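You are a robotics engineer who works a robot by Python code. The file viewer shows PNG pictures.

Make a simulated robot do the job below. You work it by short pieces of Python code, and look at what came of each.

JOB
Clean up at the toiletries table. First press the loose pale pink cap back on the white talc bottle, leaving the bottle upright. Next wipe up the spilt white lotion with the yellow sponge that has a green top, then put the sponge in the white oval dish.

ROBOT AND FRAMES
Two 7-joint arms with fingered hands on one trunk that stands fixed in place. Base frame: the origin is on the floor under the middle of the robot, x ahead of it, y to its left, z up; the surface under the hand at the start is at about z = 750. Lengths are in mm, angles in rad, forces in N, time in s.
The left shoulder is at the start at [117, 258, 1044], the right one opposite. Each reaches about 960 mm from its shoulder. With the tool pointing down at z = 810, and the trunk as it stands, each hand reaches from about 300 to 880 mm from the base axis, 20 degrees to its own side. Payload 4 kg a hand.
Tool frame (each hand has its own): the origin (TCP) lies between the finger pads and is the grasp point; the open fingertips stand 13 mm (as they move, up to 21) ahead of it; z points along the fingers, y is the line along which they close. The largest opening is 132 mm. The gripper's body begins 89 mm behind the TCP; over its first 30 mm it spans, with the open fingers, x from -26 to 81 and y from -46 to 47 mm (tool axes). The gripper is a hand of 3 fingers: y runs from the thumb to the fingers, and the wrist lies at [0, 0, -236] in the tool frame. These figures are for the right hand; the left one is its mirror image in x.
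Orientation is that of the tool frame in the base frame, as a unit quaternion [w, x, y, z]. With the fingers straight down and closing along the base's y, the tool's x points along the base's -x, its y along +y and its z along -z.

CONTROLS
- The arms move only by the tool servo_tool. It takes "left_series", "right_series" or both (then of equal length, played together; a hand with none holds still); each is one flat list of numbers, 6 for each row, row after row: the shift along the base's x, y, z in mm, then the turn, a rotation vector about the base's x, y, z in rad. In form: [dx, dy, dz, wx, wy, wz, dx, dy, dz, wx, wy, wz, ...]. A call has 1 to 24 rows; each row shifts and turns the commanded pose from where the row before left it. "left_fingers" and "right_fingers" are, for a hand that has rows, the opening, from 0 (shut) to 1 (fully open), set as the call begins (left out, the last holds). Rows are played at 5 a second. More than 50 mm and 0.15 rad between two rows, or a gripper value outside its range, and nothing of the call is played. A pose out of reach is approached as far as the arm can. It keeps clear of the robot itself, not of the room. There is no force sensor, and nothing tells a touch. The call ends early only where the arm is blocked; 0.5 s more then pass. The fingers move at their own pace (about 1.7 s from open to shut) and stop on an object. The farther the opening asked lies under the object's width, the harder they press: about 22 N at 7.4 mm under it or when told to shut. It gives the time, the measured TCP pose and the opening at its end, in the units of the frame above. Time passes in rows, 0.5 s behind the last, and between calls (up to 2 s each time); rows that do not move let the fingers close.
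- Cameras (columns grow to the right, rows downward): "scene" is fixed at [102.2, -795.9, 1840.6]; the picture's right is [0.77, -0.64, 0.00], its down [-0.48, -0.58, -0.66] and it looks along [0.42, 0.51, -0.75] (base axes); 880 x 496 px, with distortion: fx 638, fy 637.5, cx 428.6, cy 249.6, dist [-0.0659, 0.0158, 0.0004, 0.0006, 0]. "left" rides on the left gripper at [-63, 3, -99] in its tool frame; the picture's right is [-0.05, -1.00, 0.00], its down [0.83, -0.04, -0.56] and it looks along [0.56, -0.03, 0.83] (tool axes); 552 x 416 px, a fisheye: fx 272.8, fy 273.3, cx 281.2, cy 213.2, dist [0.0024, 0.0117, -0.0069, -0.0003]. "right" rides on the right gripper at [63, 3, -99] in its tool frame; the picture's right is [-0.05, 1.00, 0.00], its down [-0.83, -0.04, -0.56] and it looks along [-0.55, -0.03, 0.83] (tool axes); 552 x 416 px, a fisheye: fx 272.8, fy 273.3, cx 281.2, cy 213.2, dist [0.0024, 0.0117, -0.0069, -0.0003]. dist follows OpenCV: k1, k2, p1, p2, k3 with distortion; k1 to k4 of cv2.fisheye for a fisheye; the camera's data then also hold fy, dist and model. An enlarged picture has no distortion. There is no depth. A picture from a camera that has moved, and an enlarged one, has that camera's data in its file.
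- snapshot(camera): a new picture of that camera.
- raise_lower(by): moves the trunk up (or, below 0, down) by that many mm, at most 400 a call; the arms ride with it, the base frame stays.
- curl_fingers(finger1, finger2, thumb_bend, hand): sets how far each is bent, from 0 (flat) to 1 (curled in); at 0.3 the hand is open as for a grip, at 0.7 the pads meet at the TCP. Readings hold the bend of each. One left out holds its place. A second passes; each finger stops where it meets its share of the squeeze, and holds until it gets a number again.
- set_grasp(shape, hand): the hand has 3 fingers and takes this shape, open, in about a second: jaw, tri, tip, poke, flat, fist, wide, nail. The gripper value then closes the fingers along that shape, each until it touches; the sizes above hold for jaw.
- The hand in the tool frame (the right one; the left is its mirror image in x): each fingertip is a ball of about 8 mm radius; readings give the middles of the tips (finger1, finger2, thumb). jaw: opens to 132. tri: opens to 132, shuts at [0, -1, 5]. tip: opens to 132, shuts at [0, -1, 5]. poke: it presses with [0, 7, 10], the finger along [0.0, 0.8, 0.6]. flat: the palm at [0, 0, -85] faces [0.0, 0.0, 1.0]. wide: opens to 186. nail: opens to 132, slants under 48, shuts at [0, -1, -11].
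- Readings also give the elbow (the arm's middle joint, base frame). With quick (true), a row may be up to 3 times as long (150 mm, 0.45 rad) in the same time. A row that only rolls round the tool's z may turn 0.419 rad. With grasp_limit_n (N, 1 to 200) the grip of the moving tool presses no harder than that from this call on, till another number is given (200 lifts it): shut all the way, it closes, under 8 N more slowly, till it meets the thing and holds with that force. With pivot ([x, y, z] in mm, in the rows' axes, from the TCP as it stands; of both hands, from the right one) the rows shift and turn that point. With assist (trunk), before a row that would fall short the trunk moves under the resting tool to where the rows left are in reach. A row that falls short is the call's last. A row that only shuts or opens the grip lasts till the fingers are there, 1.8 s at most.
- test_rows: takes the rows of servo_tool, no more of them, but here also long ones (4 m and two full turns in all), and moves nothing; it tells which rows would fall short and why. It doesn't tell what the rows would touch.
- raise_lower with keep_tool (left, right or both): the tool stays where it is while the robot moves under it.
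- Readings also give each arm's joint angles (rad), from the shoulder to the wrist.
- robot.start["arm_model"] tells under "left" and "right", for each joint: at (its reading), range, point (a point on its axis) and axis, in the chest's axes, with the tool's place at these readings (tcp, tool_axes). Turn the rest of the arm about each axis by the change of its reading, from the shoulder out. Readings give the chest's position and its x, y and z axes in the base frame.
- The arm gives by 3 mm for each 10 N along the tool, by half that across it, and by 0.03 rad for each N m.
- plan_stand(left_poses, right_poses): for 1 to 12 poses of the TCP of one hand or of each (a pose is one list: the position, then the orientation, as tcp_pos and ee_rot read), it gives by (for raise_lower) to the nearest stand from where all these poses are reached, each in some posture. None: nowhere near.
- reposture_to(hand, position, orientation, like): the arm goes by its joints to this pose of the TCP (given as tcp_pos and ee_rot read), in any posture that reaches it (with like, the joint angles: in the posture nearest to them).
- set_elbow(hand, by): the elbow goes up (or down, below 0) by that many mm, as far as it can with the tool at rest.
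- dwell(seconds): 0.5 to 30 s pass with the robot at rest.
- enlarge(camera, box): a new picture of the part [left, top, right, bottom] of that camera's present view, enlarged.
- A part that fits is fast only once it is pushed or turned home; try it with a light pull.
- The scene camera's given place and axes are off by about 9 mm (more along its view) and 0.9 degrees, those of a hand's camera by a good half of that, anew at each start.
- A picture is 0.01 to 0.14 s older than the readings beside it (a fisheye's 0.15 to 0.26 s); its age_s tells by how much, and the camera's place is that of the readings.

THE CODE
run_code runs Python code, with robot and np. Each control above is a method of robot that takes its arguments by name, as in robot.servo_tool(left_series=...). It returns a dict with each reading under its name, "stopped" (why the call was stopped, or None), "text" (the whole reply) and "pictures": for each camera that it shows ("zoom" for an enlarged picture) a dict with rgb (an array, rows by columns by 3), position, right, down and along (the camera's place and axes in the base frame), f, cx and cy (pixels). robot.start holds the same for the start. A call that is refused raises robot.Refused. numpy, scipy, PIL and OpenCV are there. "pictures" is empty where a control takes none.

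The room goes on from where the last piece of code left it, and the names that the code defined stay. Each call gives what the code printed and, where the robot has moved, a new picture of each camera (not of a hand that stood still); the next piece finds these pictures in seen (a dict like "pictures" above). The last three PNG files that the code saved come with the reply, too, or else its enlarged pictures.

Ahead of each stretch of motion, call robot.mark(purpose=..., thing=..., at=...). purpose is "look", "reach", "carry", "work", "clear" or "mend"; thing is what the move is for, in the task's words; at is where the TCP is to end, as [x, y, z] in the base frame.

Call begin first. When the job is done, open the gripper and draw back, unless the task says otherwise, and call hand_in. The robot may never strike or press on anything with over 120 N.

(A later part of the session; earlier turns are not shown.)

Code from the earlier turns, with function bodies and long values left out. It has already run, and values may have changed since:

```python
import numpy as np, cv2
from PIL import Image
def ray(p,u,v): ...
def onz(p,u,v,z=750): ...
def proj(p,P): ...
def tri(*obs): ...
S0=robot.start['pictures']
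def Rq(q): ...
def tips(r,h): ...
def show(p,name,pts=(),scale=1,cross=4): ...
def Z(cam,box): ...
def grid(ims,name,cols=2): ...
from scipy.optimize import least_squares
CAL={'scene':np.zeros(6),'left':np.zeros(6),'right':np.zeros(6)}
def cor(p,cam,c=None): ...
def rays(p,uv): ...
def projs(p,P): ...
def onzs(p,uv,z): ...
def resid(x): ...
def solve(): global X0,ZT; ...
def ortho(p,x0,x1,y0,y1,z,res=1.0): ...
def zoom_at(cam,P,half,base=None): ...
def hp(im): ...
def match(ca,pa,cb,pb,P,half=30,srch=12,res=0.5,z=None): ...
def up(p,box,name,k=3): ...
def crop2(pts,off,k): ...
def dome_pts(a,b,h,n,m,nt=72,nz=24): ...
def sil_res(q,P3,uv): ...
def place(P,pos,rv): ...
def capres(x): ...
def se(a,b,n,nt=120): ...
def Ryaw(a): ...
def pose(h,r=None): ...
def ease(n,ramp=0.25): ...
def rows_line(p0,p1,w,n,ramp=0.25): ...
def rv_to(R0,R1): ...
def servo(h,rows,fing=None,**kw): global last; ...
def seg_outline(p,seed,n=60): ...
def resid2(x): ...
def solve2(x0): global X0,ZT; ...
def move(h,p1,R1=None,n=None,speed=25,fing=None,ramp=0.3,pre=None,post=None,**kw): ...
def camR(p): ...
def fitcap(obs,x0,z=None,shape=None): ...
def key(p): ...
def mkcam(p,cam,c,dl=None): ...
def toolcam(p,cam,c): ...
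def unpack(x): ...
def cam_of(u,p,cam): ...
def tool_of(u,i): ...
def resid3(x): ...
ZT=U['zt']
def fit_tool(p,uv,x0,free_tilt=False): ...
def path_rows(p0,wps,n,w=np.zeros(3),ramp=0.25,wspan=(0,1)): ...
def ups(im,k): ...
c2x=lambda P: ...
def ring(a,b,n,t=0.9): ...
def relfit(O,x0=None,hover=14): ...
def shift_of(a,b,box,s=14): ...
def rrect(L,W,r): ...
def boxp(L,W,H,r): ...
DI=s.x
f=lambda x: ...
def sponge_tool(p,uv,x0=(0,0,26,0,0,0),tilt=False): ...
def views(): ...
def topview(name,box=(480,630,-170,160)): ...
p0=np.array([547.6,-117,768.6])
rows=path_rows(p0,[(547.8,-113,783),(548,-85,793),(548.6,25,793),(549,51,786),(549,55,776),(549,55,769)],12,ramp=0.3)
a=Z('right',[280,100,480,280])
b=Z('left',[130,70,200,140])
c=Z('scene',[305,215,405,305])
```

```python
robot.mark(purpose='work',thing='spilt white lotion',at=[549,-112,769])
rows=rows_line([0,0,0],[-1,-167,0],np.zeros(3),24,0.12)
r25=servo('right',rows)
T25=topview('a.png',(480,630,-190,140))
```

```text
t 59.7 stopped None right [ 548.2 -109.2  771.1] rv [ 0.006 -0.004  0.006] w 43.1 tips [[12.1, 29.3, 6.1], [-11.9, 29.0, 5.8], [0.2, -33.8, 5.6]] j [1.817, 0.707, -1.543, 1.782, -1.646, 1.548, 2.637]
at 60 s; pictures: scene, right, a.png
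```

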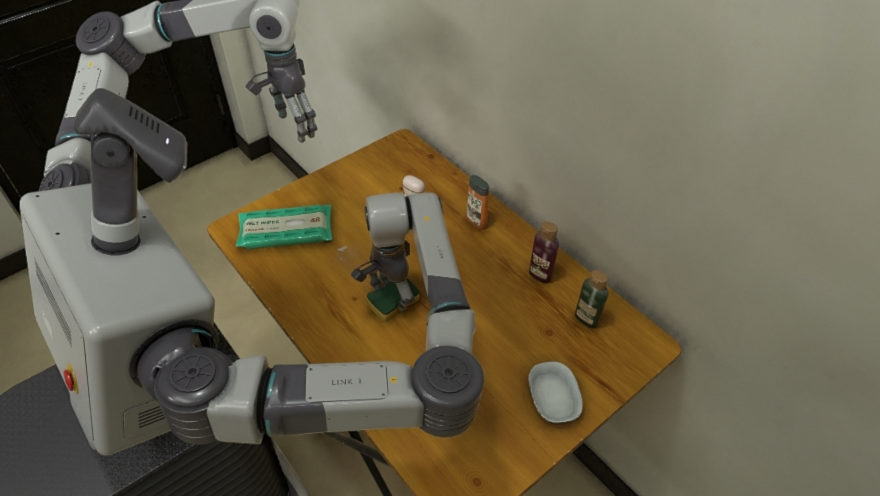

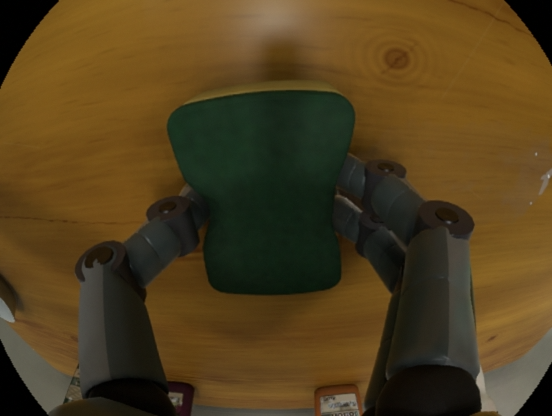

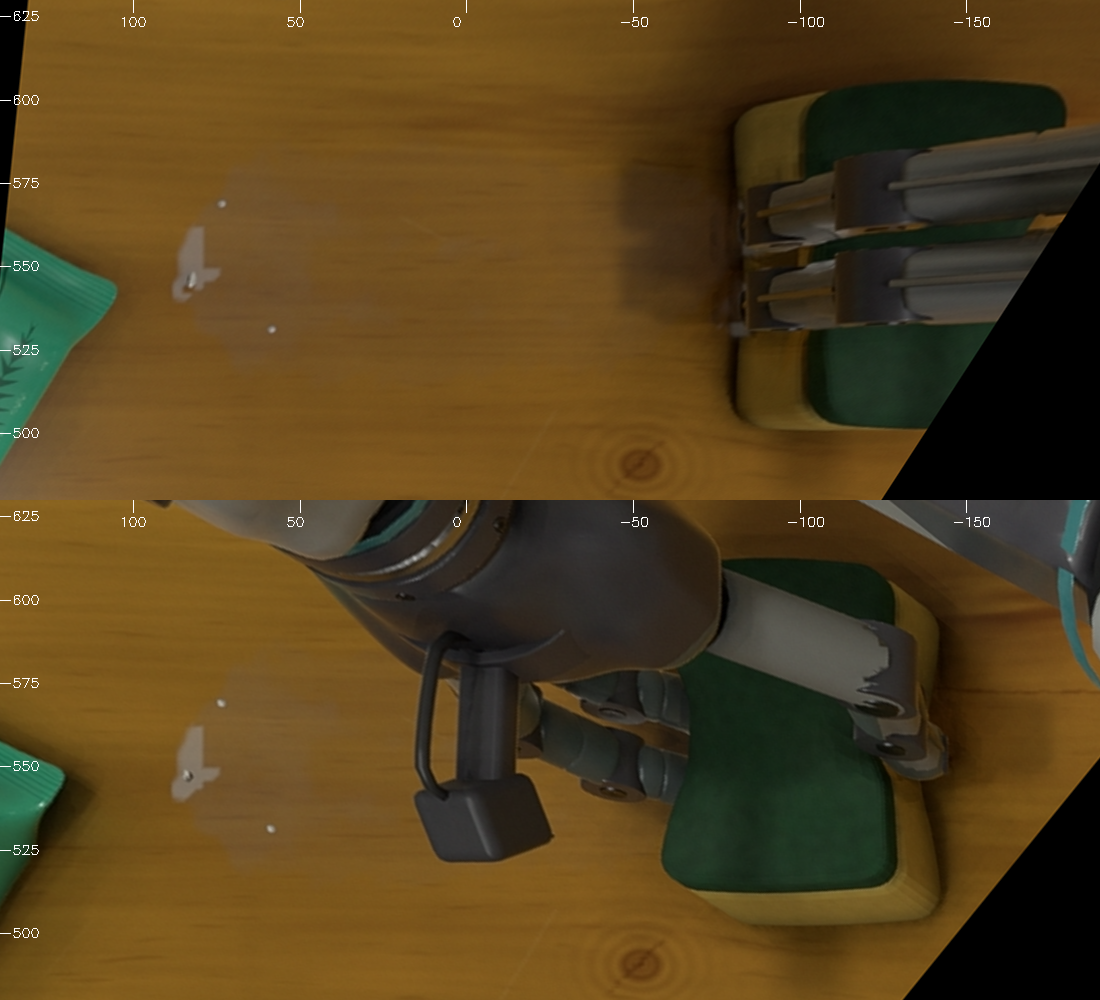

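```python
p0=np.array([548.2,-111.5,769])
E=np.array([546,48,769.5])
robot.mark(purpose='work',thing='spilt white lotion',at=E.tolist())
rows=path_rows(p0,[(548.2,-108,784),(548,-82,795),(546.5,20,795),(546,44,787),(546,48,777),E],16,[0,0,np.pi/2-0.006],ramp=0.25,wspan=(0.05,0.9))
print(np.abs(rows).max(0))
if np.abs(rows[:,5]).max()<=0.15:
    r26=servo('right',np.r_[rows,np.zeros((4,6))])
    T26=topview('a.png',(480,630,-190,140))
    a=Z('right',[150,200,400,400]); b=Z('left',[130,70,200,140]); grid([a,b],'b.png')
```

```text
[ 0.315  14.3967  8.5523  0.      0.      0.1374]
t 64.5 stopped None right [546.6  46.9 770.9] rv [ 0.     -0.0022  1.5736] w 43.7 tips [[11.9, 28.3, 6.0], [-12.4, 27.4, 5.3], [0.5, -34.0, 4.2]] j [1.833, 0.265, -1.564, 1.506, -1.646, 1.552, 1.239]
at 66 s; pictures: scene, right, a.png, b.png
```

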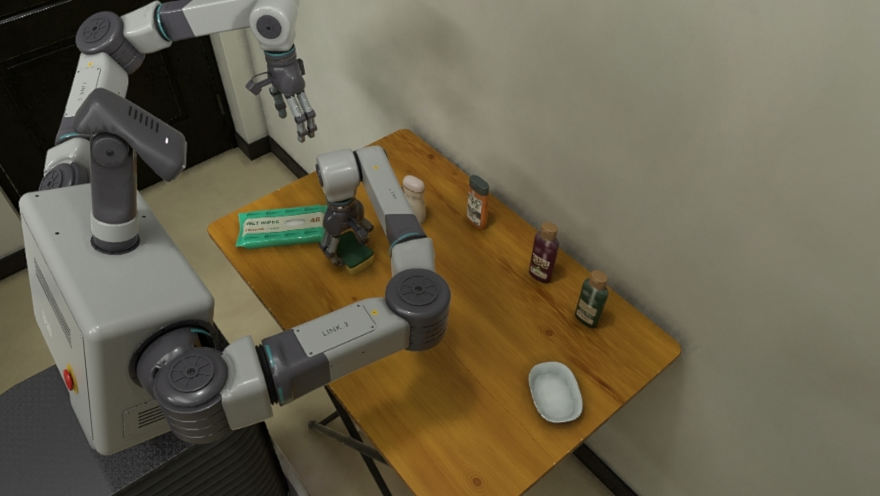

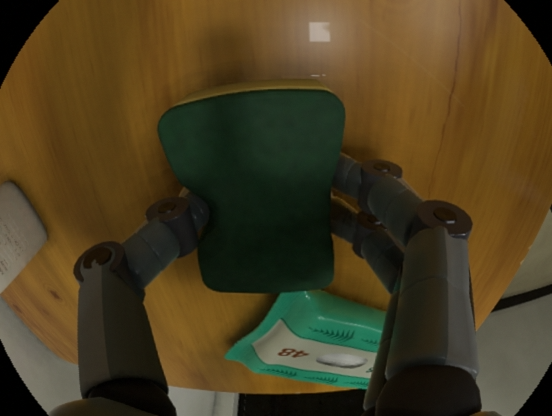

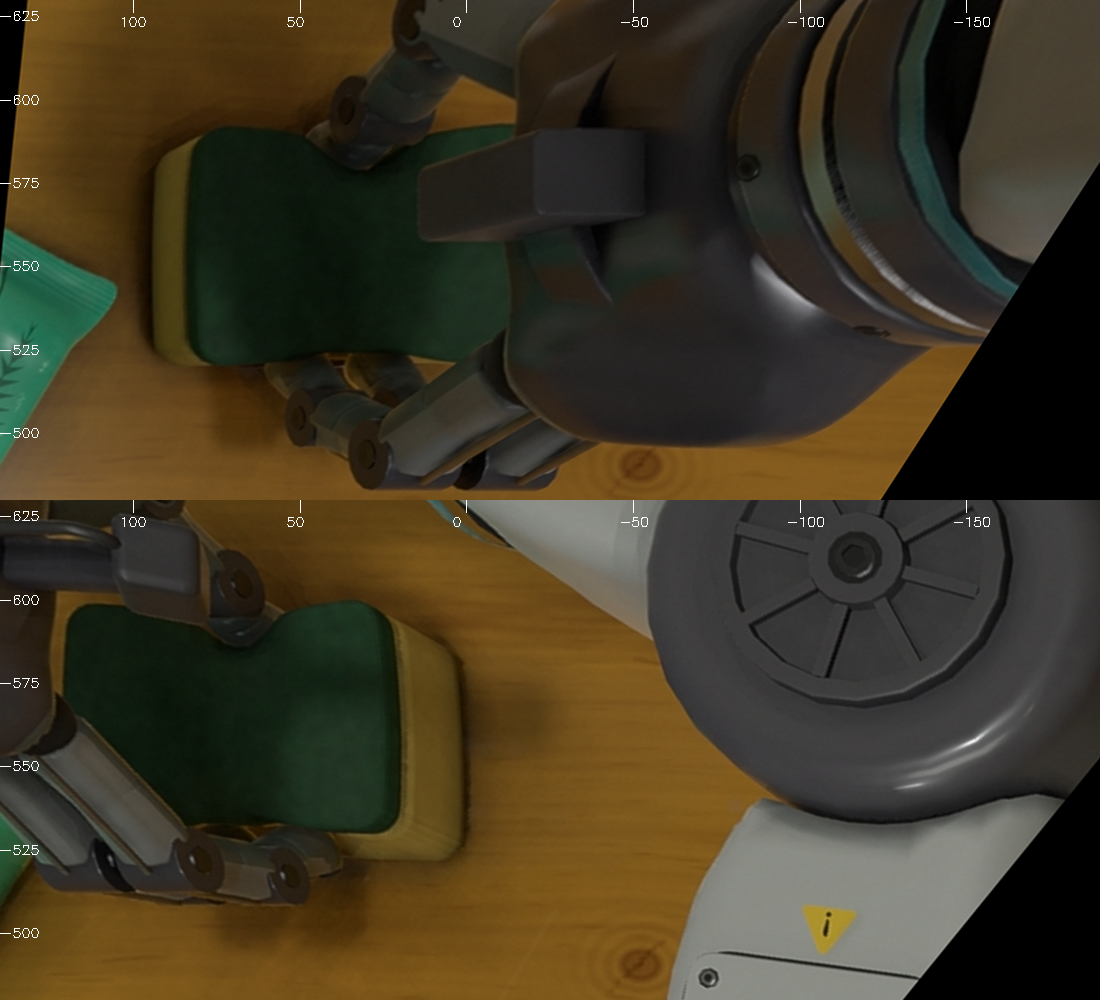

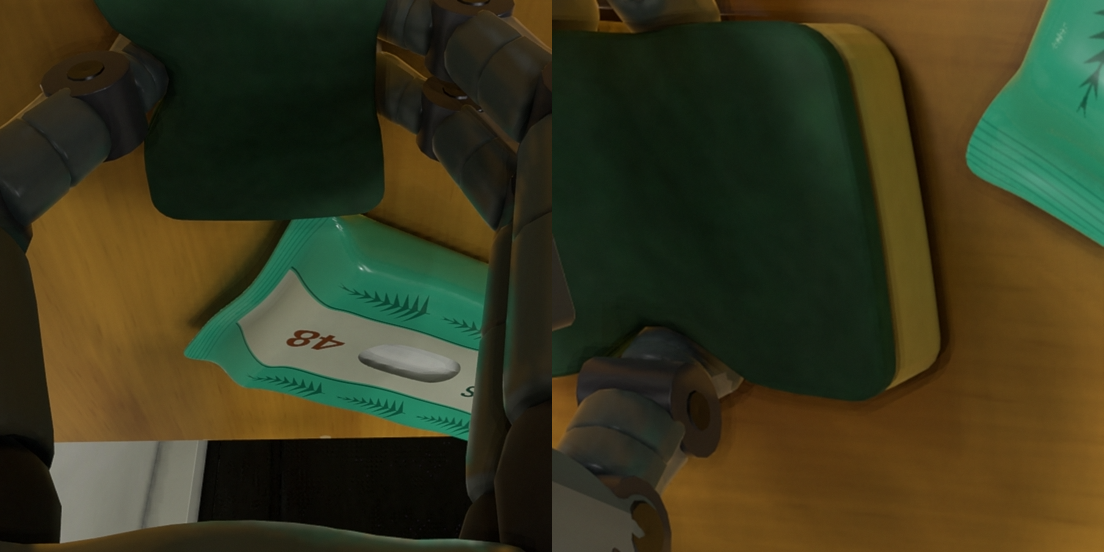

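```python
Image.fromarray(Z('right',[220,0,400,110])['rgb']).save('b.png')
robot.mark(purpose='work',thing='spilt white lotion',at=[545,-105,769])
rows=rows_line([0,0,0],[-1,-153,0],np.zeros(3),21,0.15)
r27=servo('right',rows)
T27=topview('a.png',(480,630,-190,140))
```

```text
t 71.0 stopped None right [ 546.6 -104.9  770.8] rv [ 0.     -0.0044  1.5736] w 43.6 tips [[11.9, 27.2, 5.1], [-11.6, 28.2, 5.0], [0.2, -34.3, 5.1]] j [1.836, 0.695, -1.569, 1.785, -1.637, 1.534, 1.087]
at 71 s; pictures: scene, right, b.png, a.png
```

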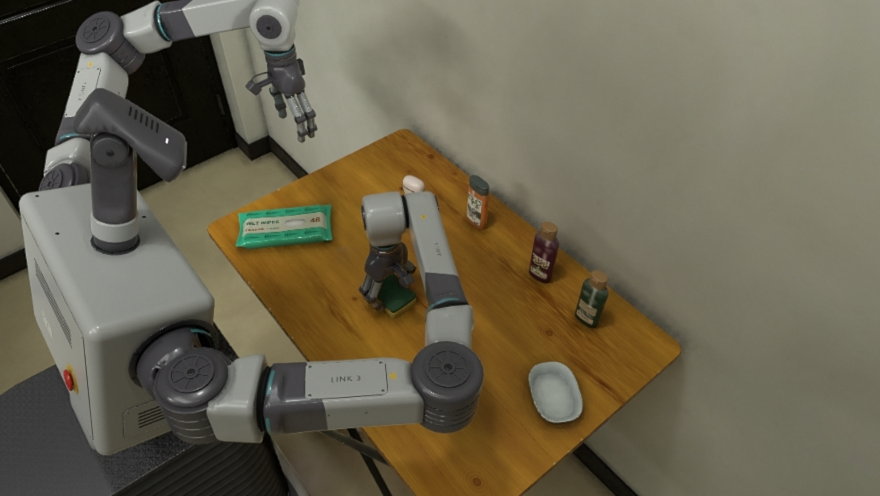

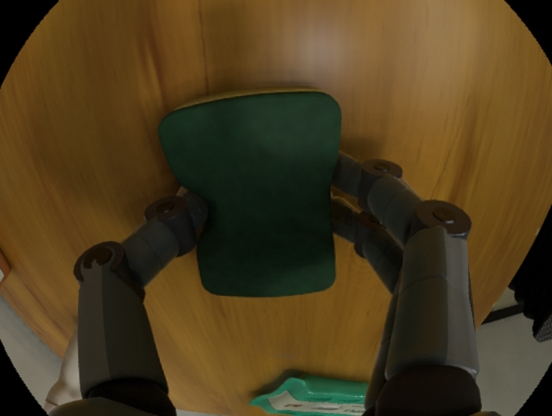

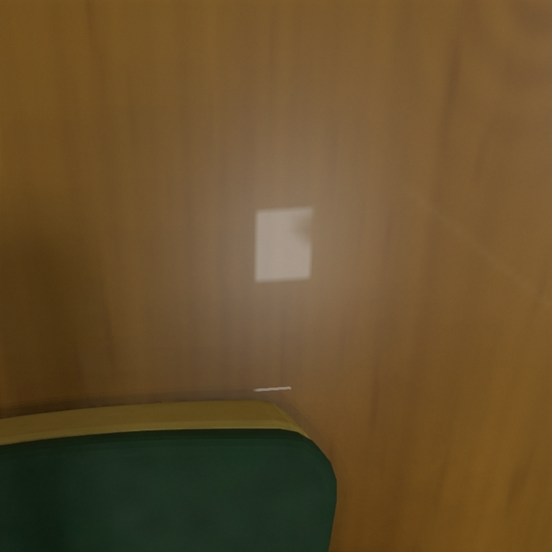

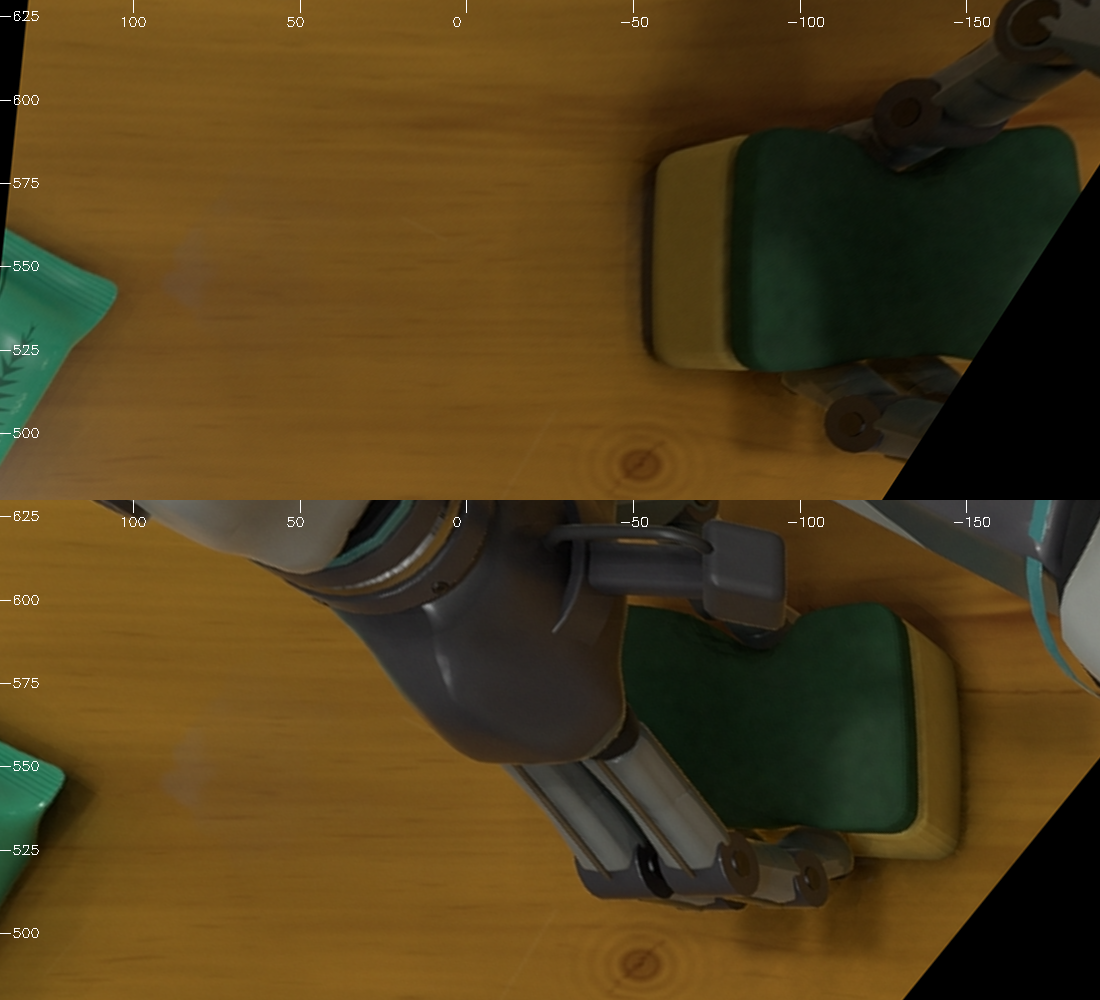

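```python
yaw=1.052; ty=np.array([-np.sin(yaw),np.cos(yaw),0])
D0=np.array([649,-480.4,812])+3.2*ty
robot.mark(purpose='carry',thing='yellow sponge with a green top',at=[*D0[:2].round(1).tolist(),788])
p0=np.array([546,-105,769.3])
rows=path_rows(p0,[(547,-109,790),(558,-150,822),(600,-310,840),(638,-450,828),D0],15,[0,0,yaw-1.5736],ramp=0.3,wspan=(0.08,0.9))
print(np.abs(rows).max(0))
r28=servo('right',np.r_[rows,np.zeros((1,6))])
T28=topview('a.png',(470,630,-190,140))
R28=Z('right',[130,50,410,330]); S28=Z('scene',[500,320,610,435]); Image.fromarray(ups(R28['rgb'],2)).save('b.png'); Image.fromarray(S28['rgb']).save('c.png')
```

```text
[ 9.188  34.6756 16.197   0.      0.      0.0525]
t 74.7 stopped None right [ 646.1 -480.8  809. ] rv [0.     0.0063 1.049 ] w 43.7 tips [[11.9, 27.2, 5.1], [-12.0, 27.3, 5.7], [0.3, -35.2, 3.5]] j [1.876, 1.178, -1.513, 1.304, -1.593, 1.597, 0.644]
at 75 s; pictures: scene, right, a.png, b.png, c.png
```

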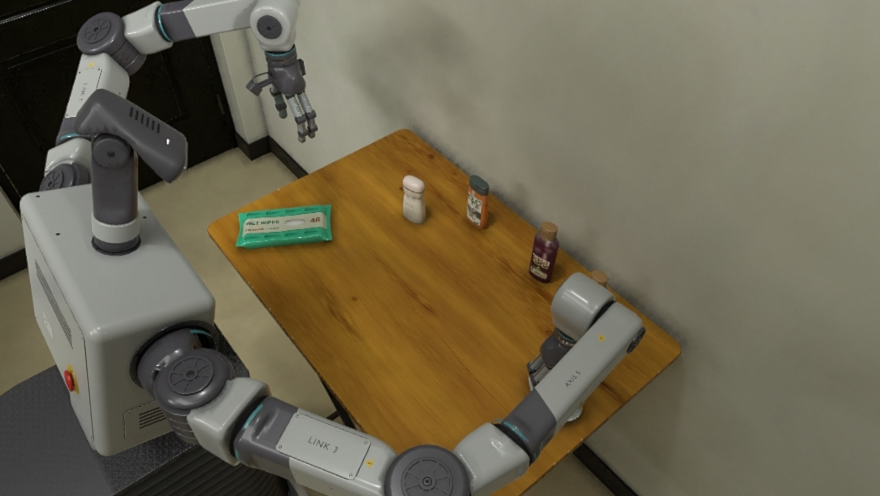

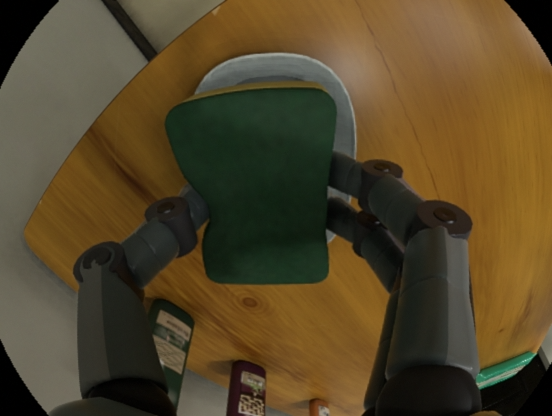

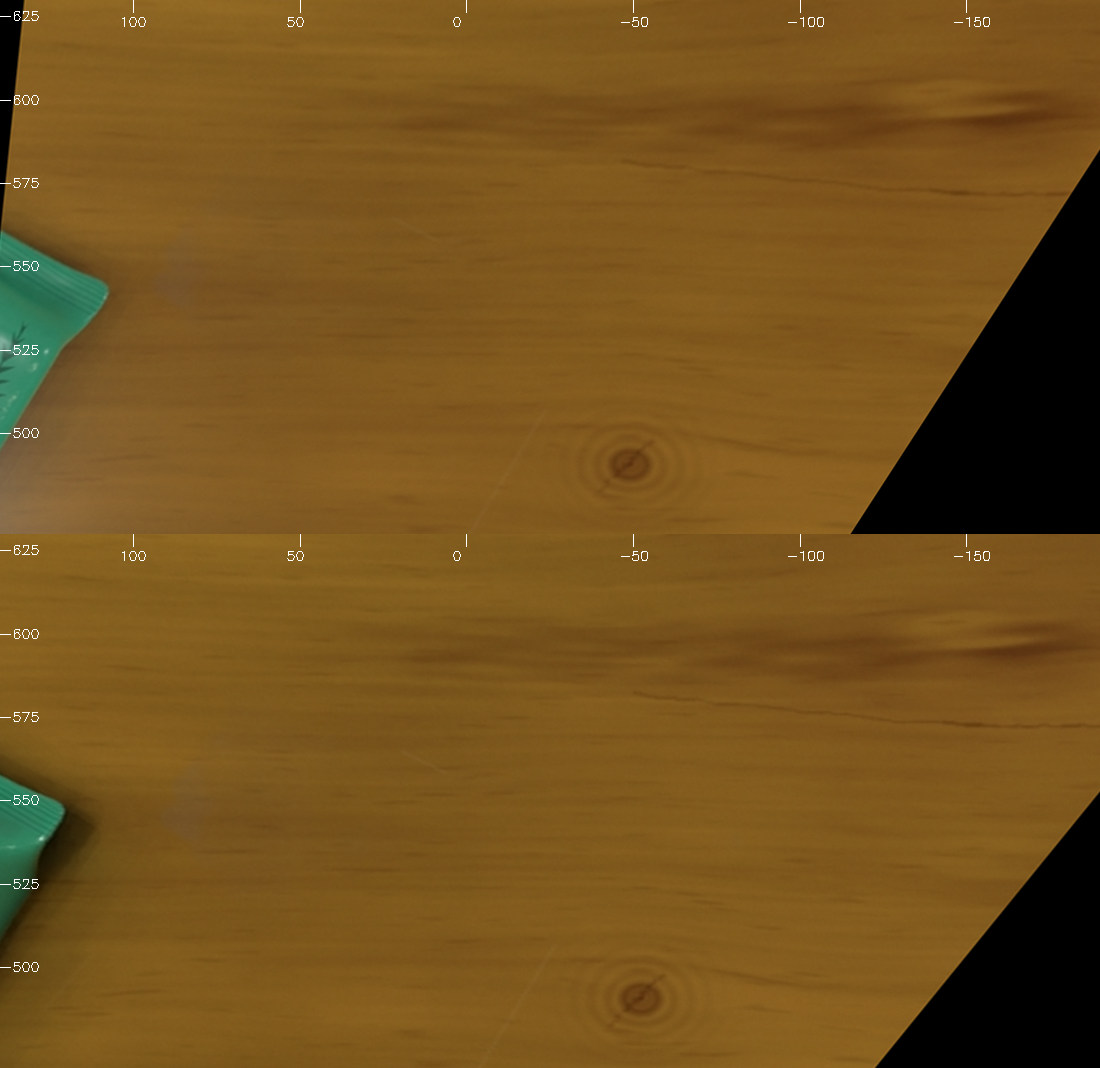

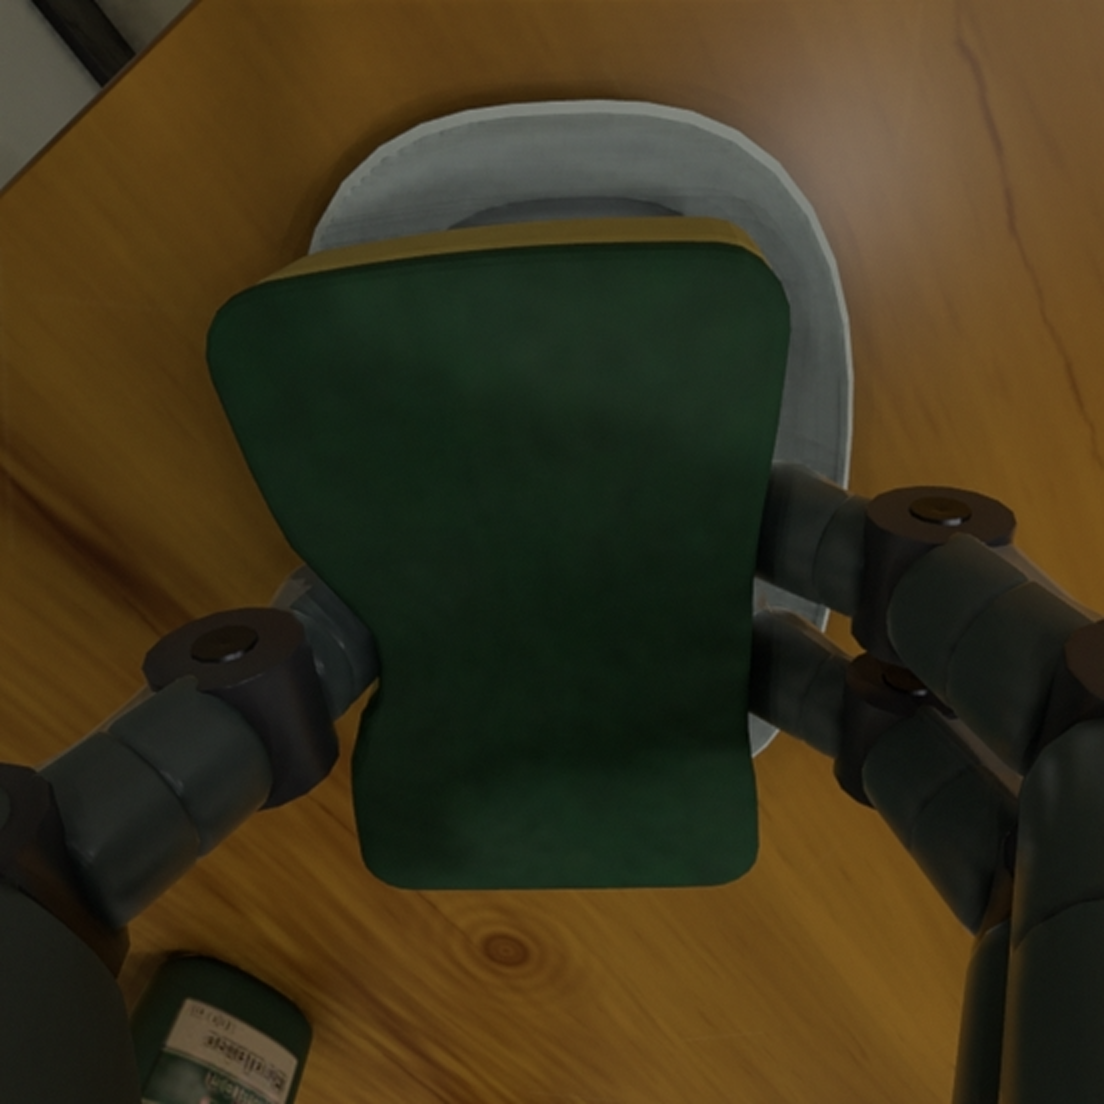

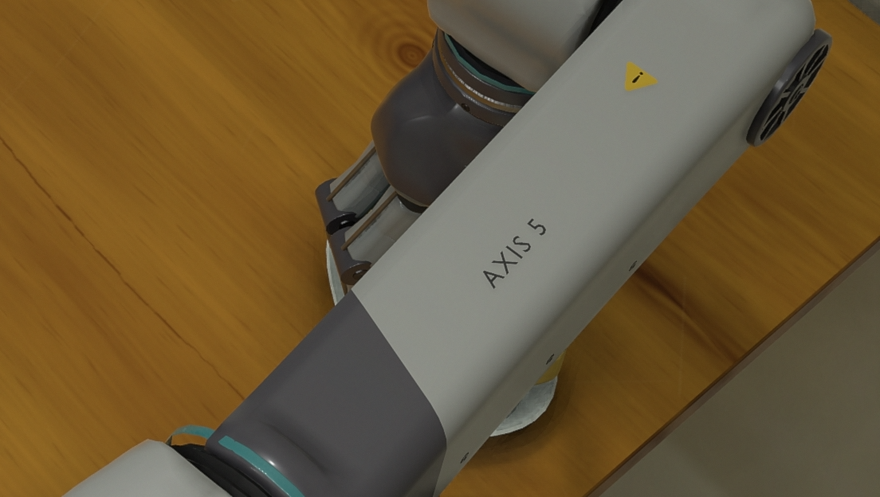

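```python
osp=c2x([(310,255),(400,237),(520,222),(620,217),(712,217),(745,232),(780,278),(790,315),(758,850),(740,880),(700,886),(550,889),(400,888),(368,868),(207,355),(215,318),(245,290)])
xs_=sponge_tool(R28,osp,(0,-3,26,0,0,0),tilt=True)
rim=c2x([(308,253),(315,226),(342,182),(385,143),(440,117),(510,102),(600,99),(690,112),(750,142),(800,192),(832,255),(850,330),(854,400),(850,485),(826,628),(775,735),(753,757)])
q=toolcam(R28,'right',CAL['right'])
f=lambda x: np.r_[sil_res(q,place(se(*DI[4:7]),x[:3],[0,0,x[3]]),rim),(x[2]-36)*0.3]
s=least_squares(f,[0,-3,36,np.pi/2]); print('rim in tool',s.x,np.abs(s.fun).max()); xr=s.x
```

```text
sponge bottom centre in tool [-1.6972 -5.1608 27.2494 -0.0118 -0.0366 -0.004 ] rms 0.6842006750692596
rim in tool [-2.5445 -0.6823 34.1347  1.5806] 0.5768118693668127
at 75 s; pictures: none, as the robot has not moved
```

```python
rows=[[-1.4,1.2,-4,0,0,0],[-1.4,1.2,-6,0,0,0],[-0.3,0.3,-5.5,0,0,0],[0,0,-3.5,0,0,0]]
r29=servo('right',rows)
R29=Z('right',[130,50,410,330])
robot.mark(purpose='clear',thing='yellow sponge with a green top',at=[643,-478,790])
r30=servo('right',np.zeros((3,6)),0.68)
R30=Z('right',[130,50,410,330]); grid([R29,R30],'a.png')
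```

```text
t 75.9 stopped None right [ 644.8 -478.9  792.2] rv [0.     0.0063 1.049 ] w 43.8 tips [[12.1, 28.5, 6.3], [-11.6, 28.1, 5.8], [-0.5, -35.7, 4.1]] j [1.848, 1.185, -1.518, 1.323, -1.595, 1.564, 0.658]
t 77.4 stopped None right [ 644.8 -478.8  792.2] rv [0.     0.0063 1.049 ] w 86.2 tips [[12.1, 53.2, 5.4], [-11.9, 52.8, 4.7], [-0.3, -54.9, 3.7]] j [1.848, 1.185, -1.518, 1.323, -1.595, 1.564, 0.658]
at 77 s; pictures: scene, right, a.png
```

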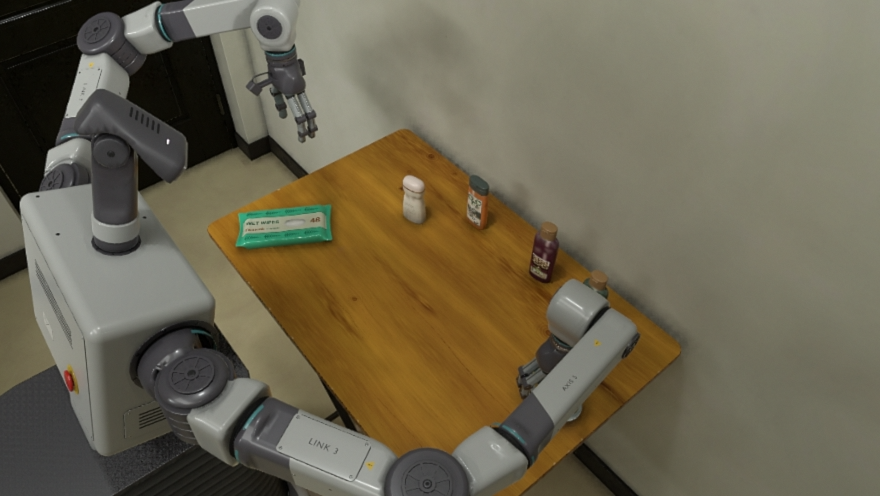

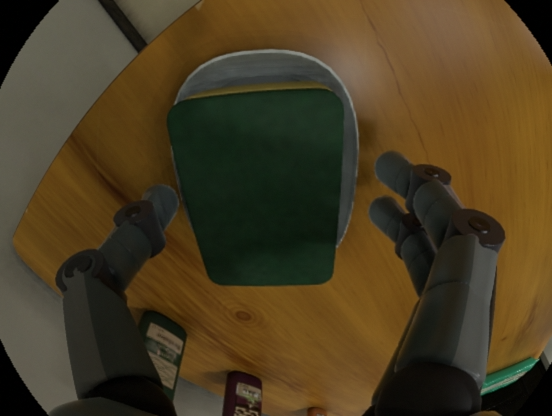

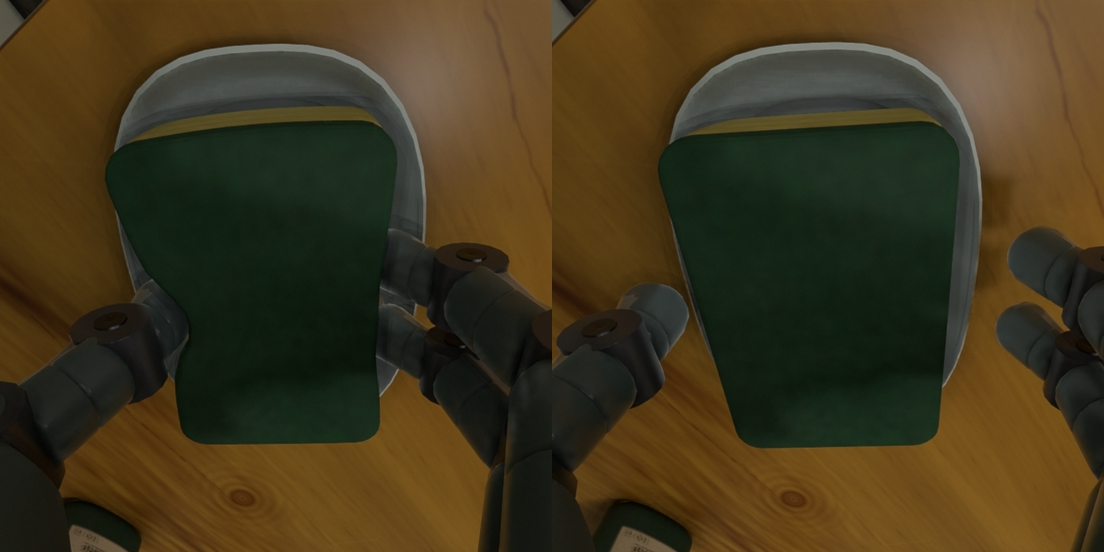

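```python
Image.fromarray(ups(R30['rgb'],2)).save('a.png')
o30=np.array([(700,126),(800,116),(912,108),(950,132),(960,160),(955,260),(940,420),(930,440),(915,445),(830,447),(755,447),(737,436),(700,315),(659,168),(665,147)])-[552,0]
xs_=sponge_tool(R30,o30,(0,-3,26,0,0,0),tilt=True)
rim=np.array([(670,143),(680,110),(712,75),(760,52),(830,42),(890,50),(935,73),(965,112),(980,170),(981,240),(968,320),(945,385)])-[552,0]
q=toolcam(R30,'right',CAL['right'])
f=lambda x: sil_res(q,place(se(*DI[4:7]),x[:3],[0,0,x[3]]),rim)
s=least_squares(f,[0,-3,18,np.pi/2]); print('rim in tool',s.x,np.abs(s.fun).max())
```

```text
sponge bottom centre in tool [-1.1043 -3.8618 25.2183  0.0005 -0.011  -0.0015] rms 0.27454066372100894
rim in tool [-1.1833 -3.6389 17.4188  1.5893] 0.9184625142285732
at 77 s; pictures: a.png
```

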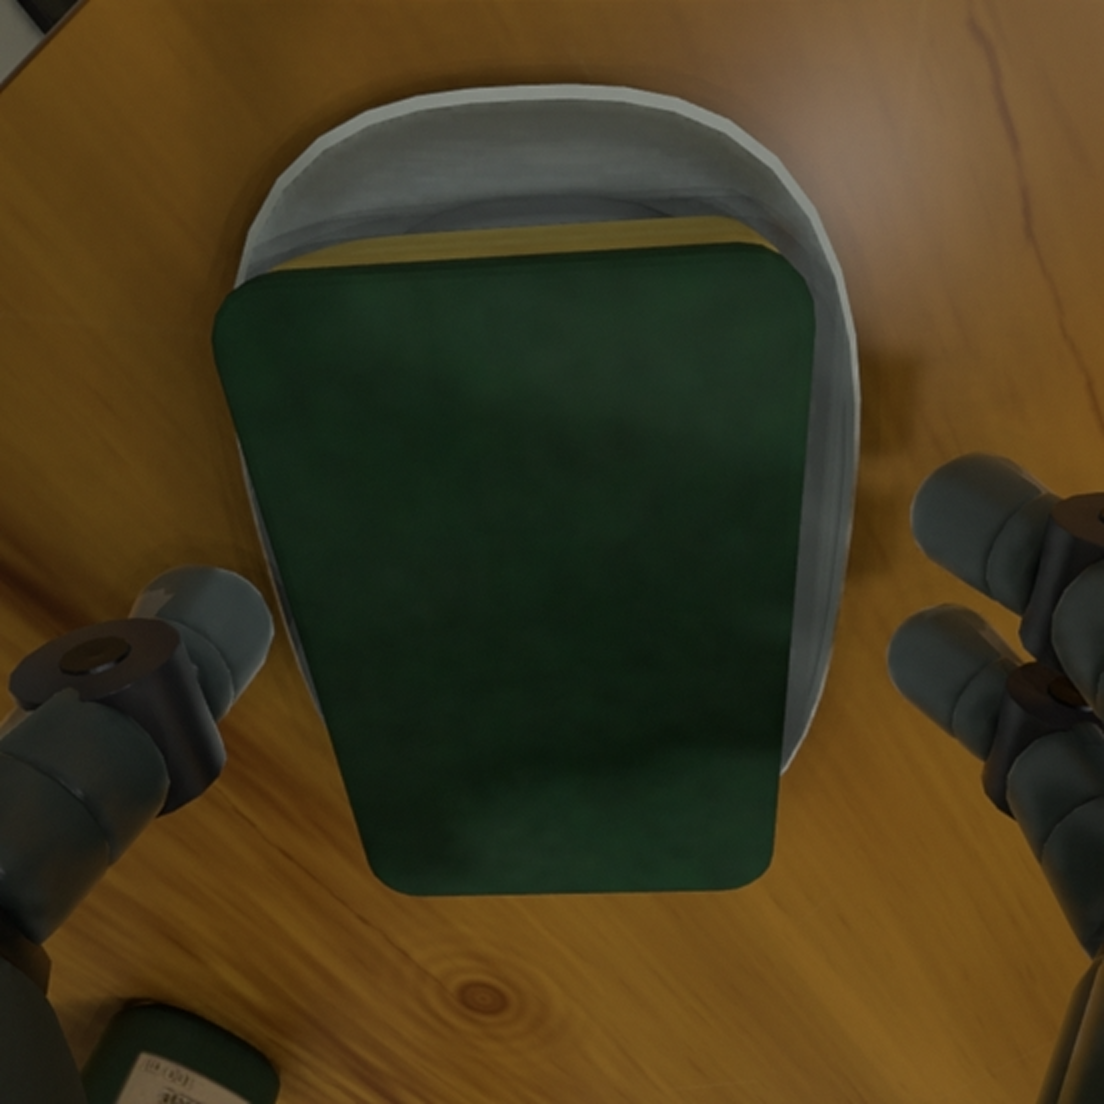

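```python
p0=pose('right')[0]
robot.mark(purpose='clear',thing='yellow sponge with a green top',at=[530,-350,980])
rows=path_rows(p0,[p0+[0,0,40],p0+[-18,18,95],(575,-400,955),(530,-350,980)],11,[0,0,-0.5],ramp=0.3,wspan=(0.2,1))
r31=servo('right',rows,0.9)
A=Z('scene',[505,340,605,440]); B=Z('scene',[300,160,520,330]); Image.fromarray(A['rgb']).save('a.png'); Image.fromarray(B['rgb']).save('b.png')
N=robot.snapshot(camera='scene')['pictures']['scene']
grid([S0['scene']['rgb'][140:440,200:700],N['rgb'][140:440,200:700]],'c.png')
```

```text
t 80.1 stopped None right [ 530.1 -350.   981.5] rv [0.002  0.     0.5486] w 118.1 tips [[11.5, 66.6, 5.2], [-12.1, 67.4, 5.0], [-0.1, -68.9, 4.1]] j [2.175, 1.237, -1.424, 1.778, -1.393, 1.934, 1.604]
at 80 s; pictures: scene, right, a.png, b.png, c.png
```

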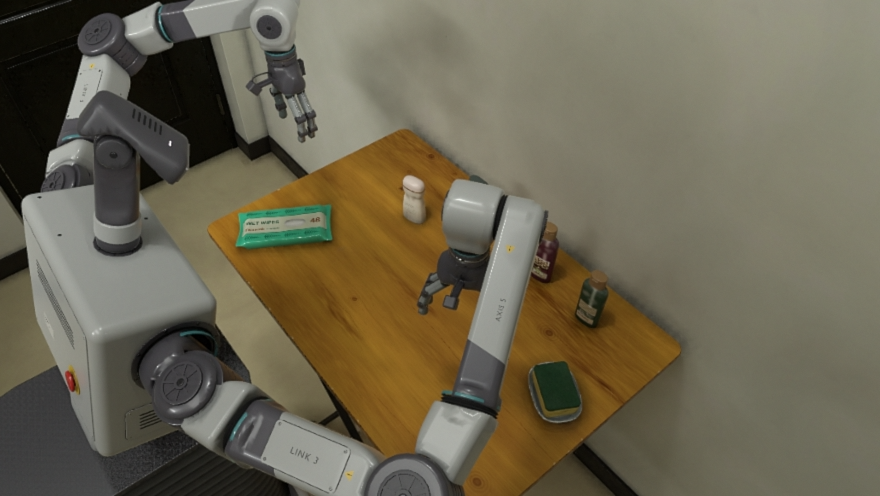

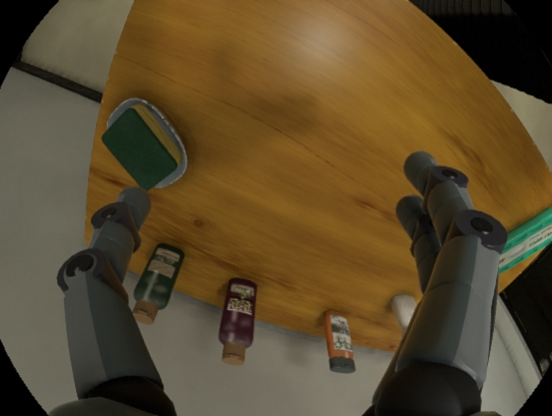

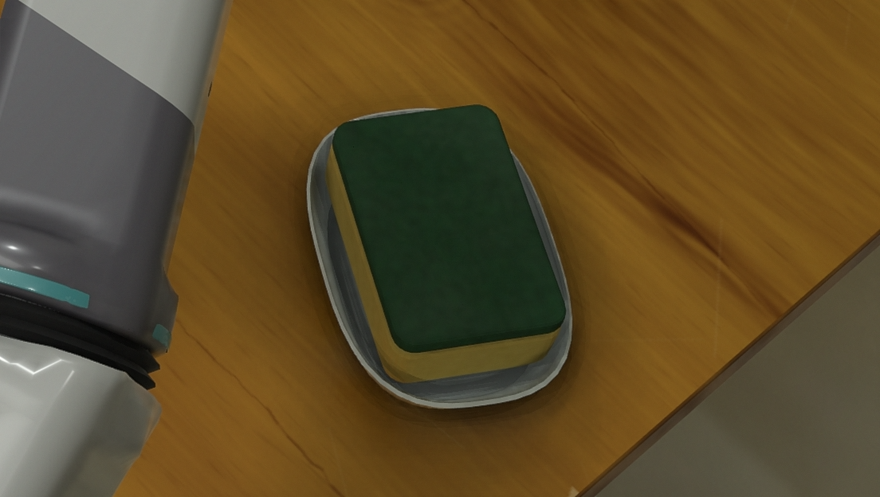

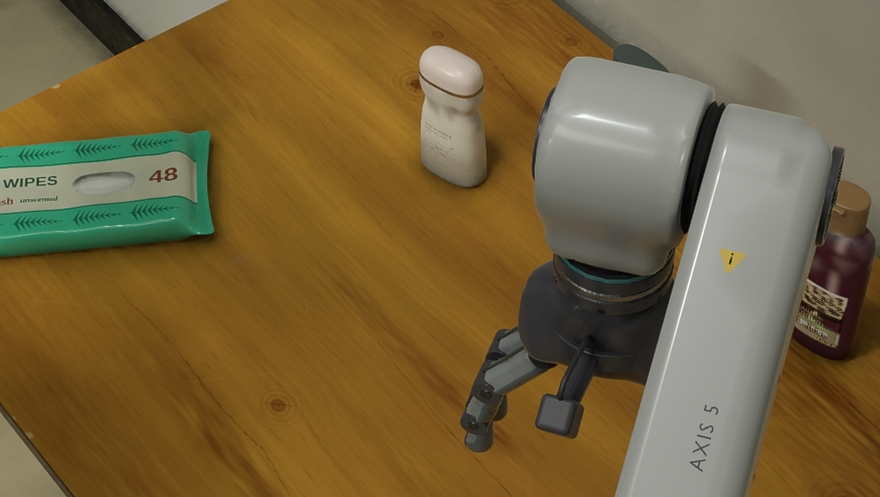

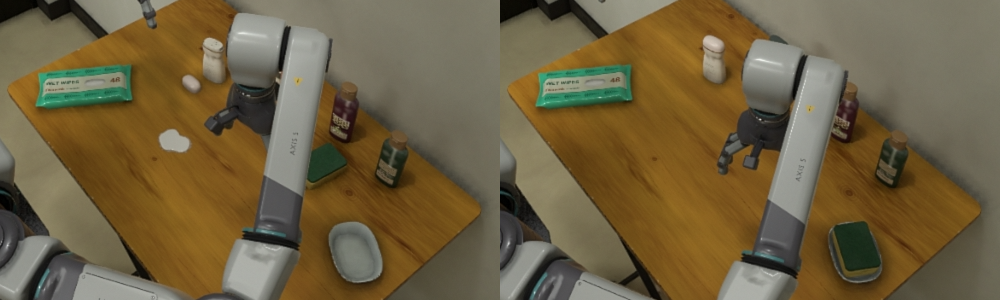

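Request:
hand_in()

```text
Handed in.
```

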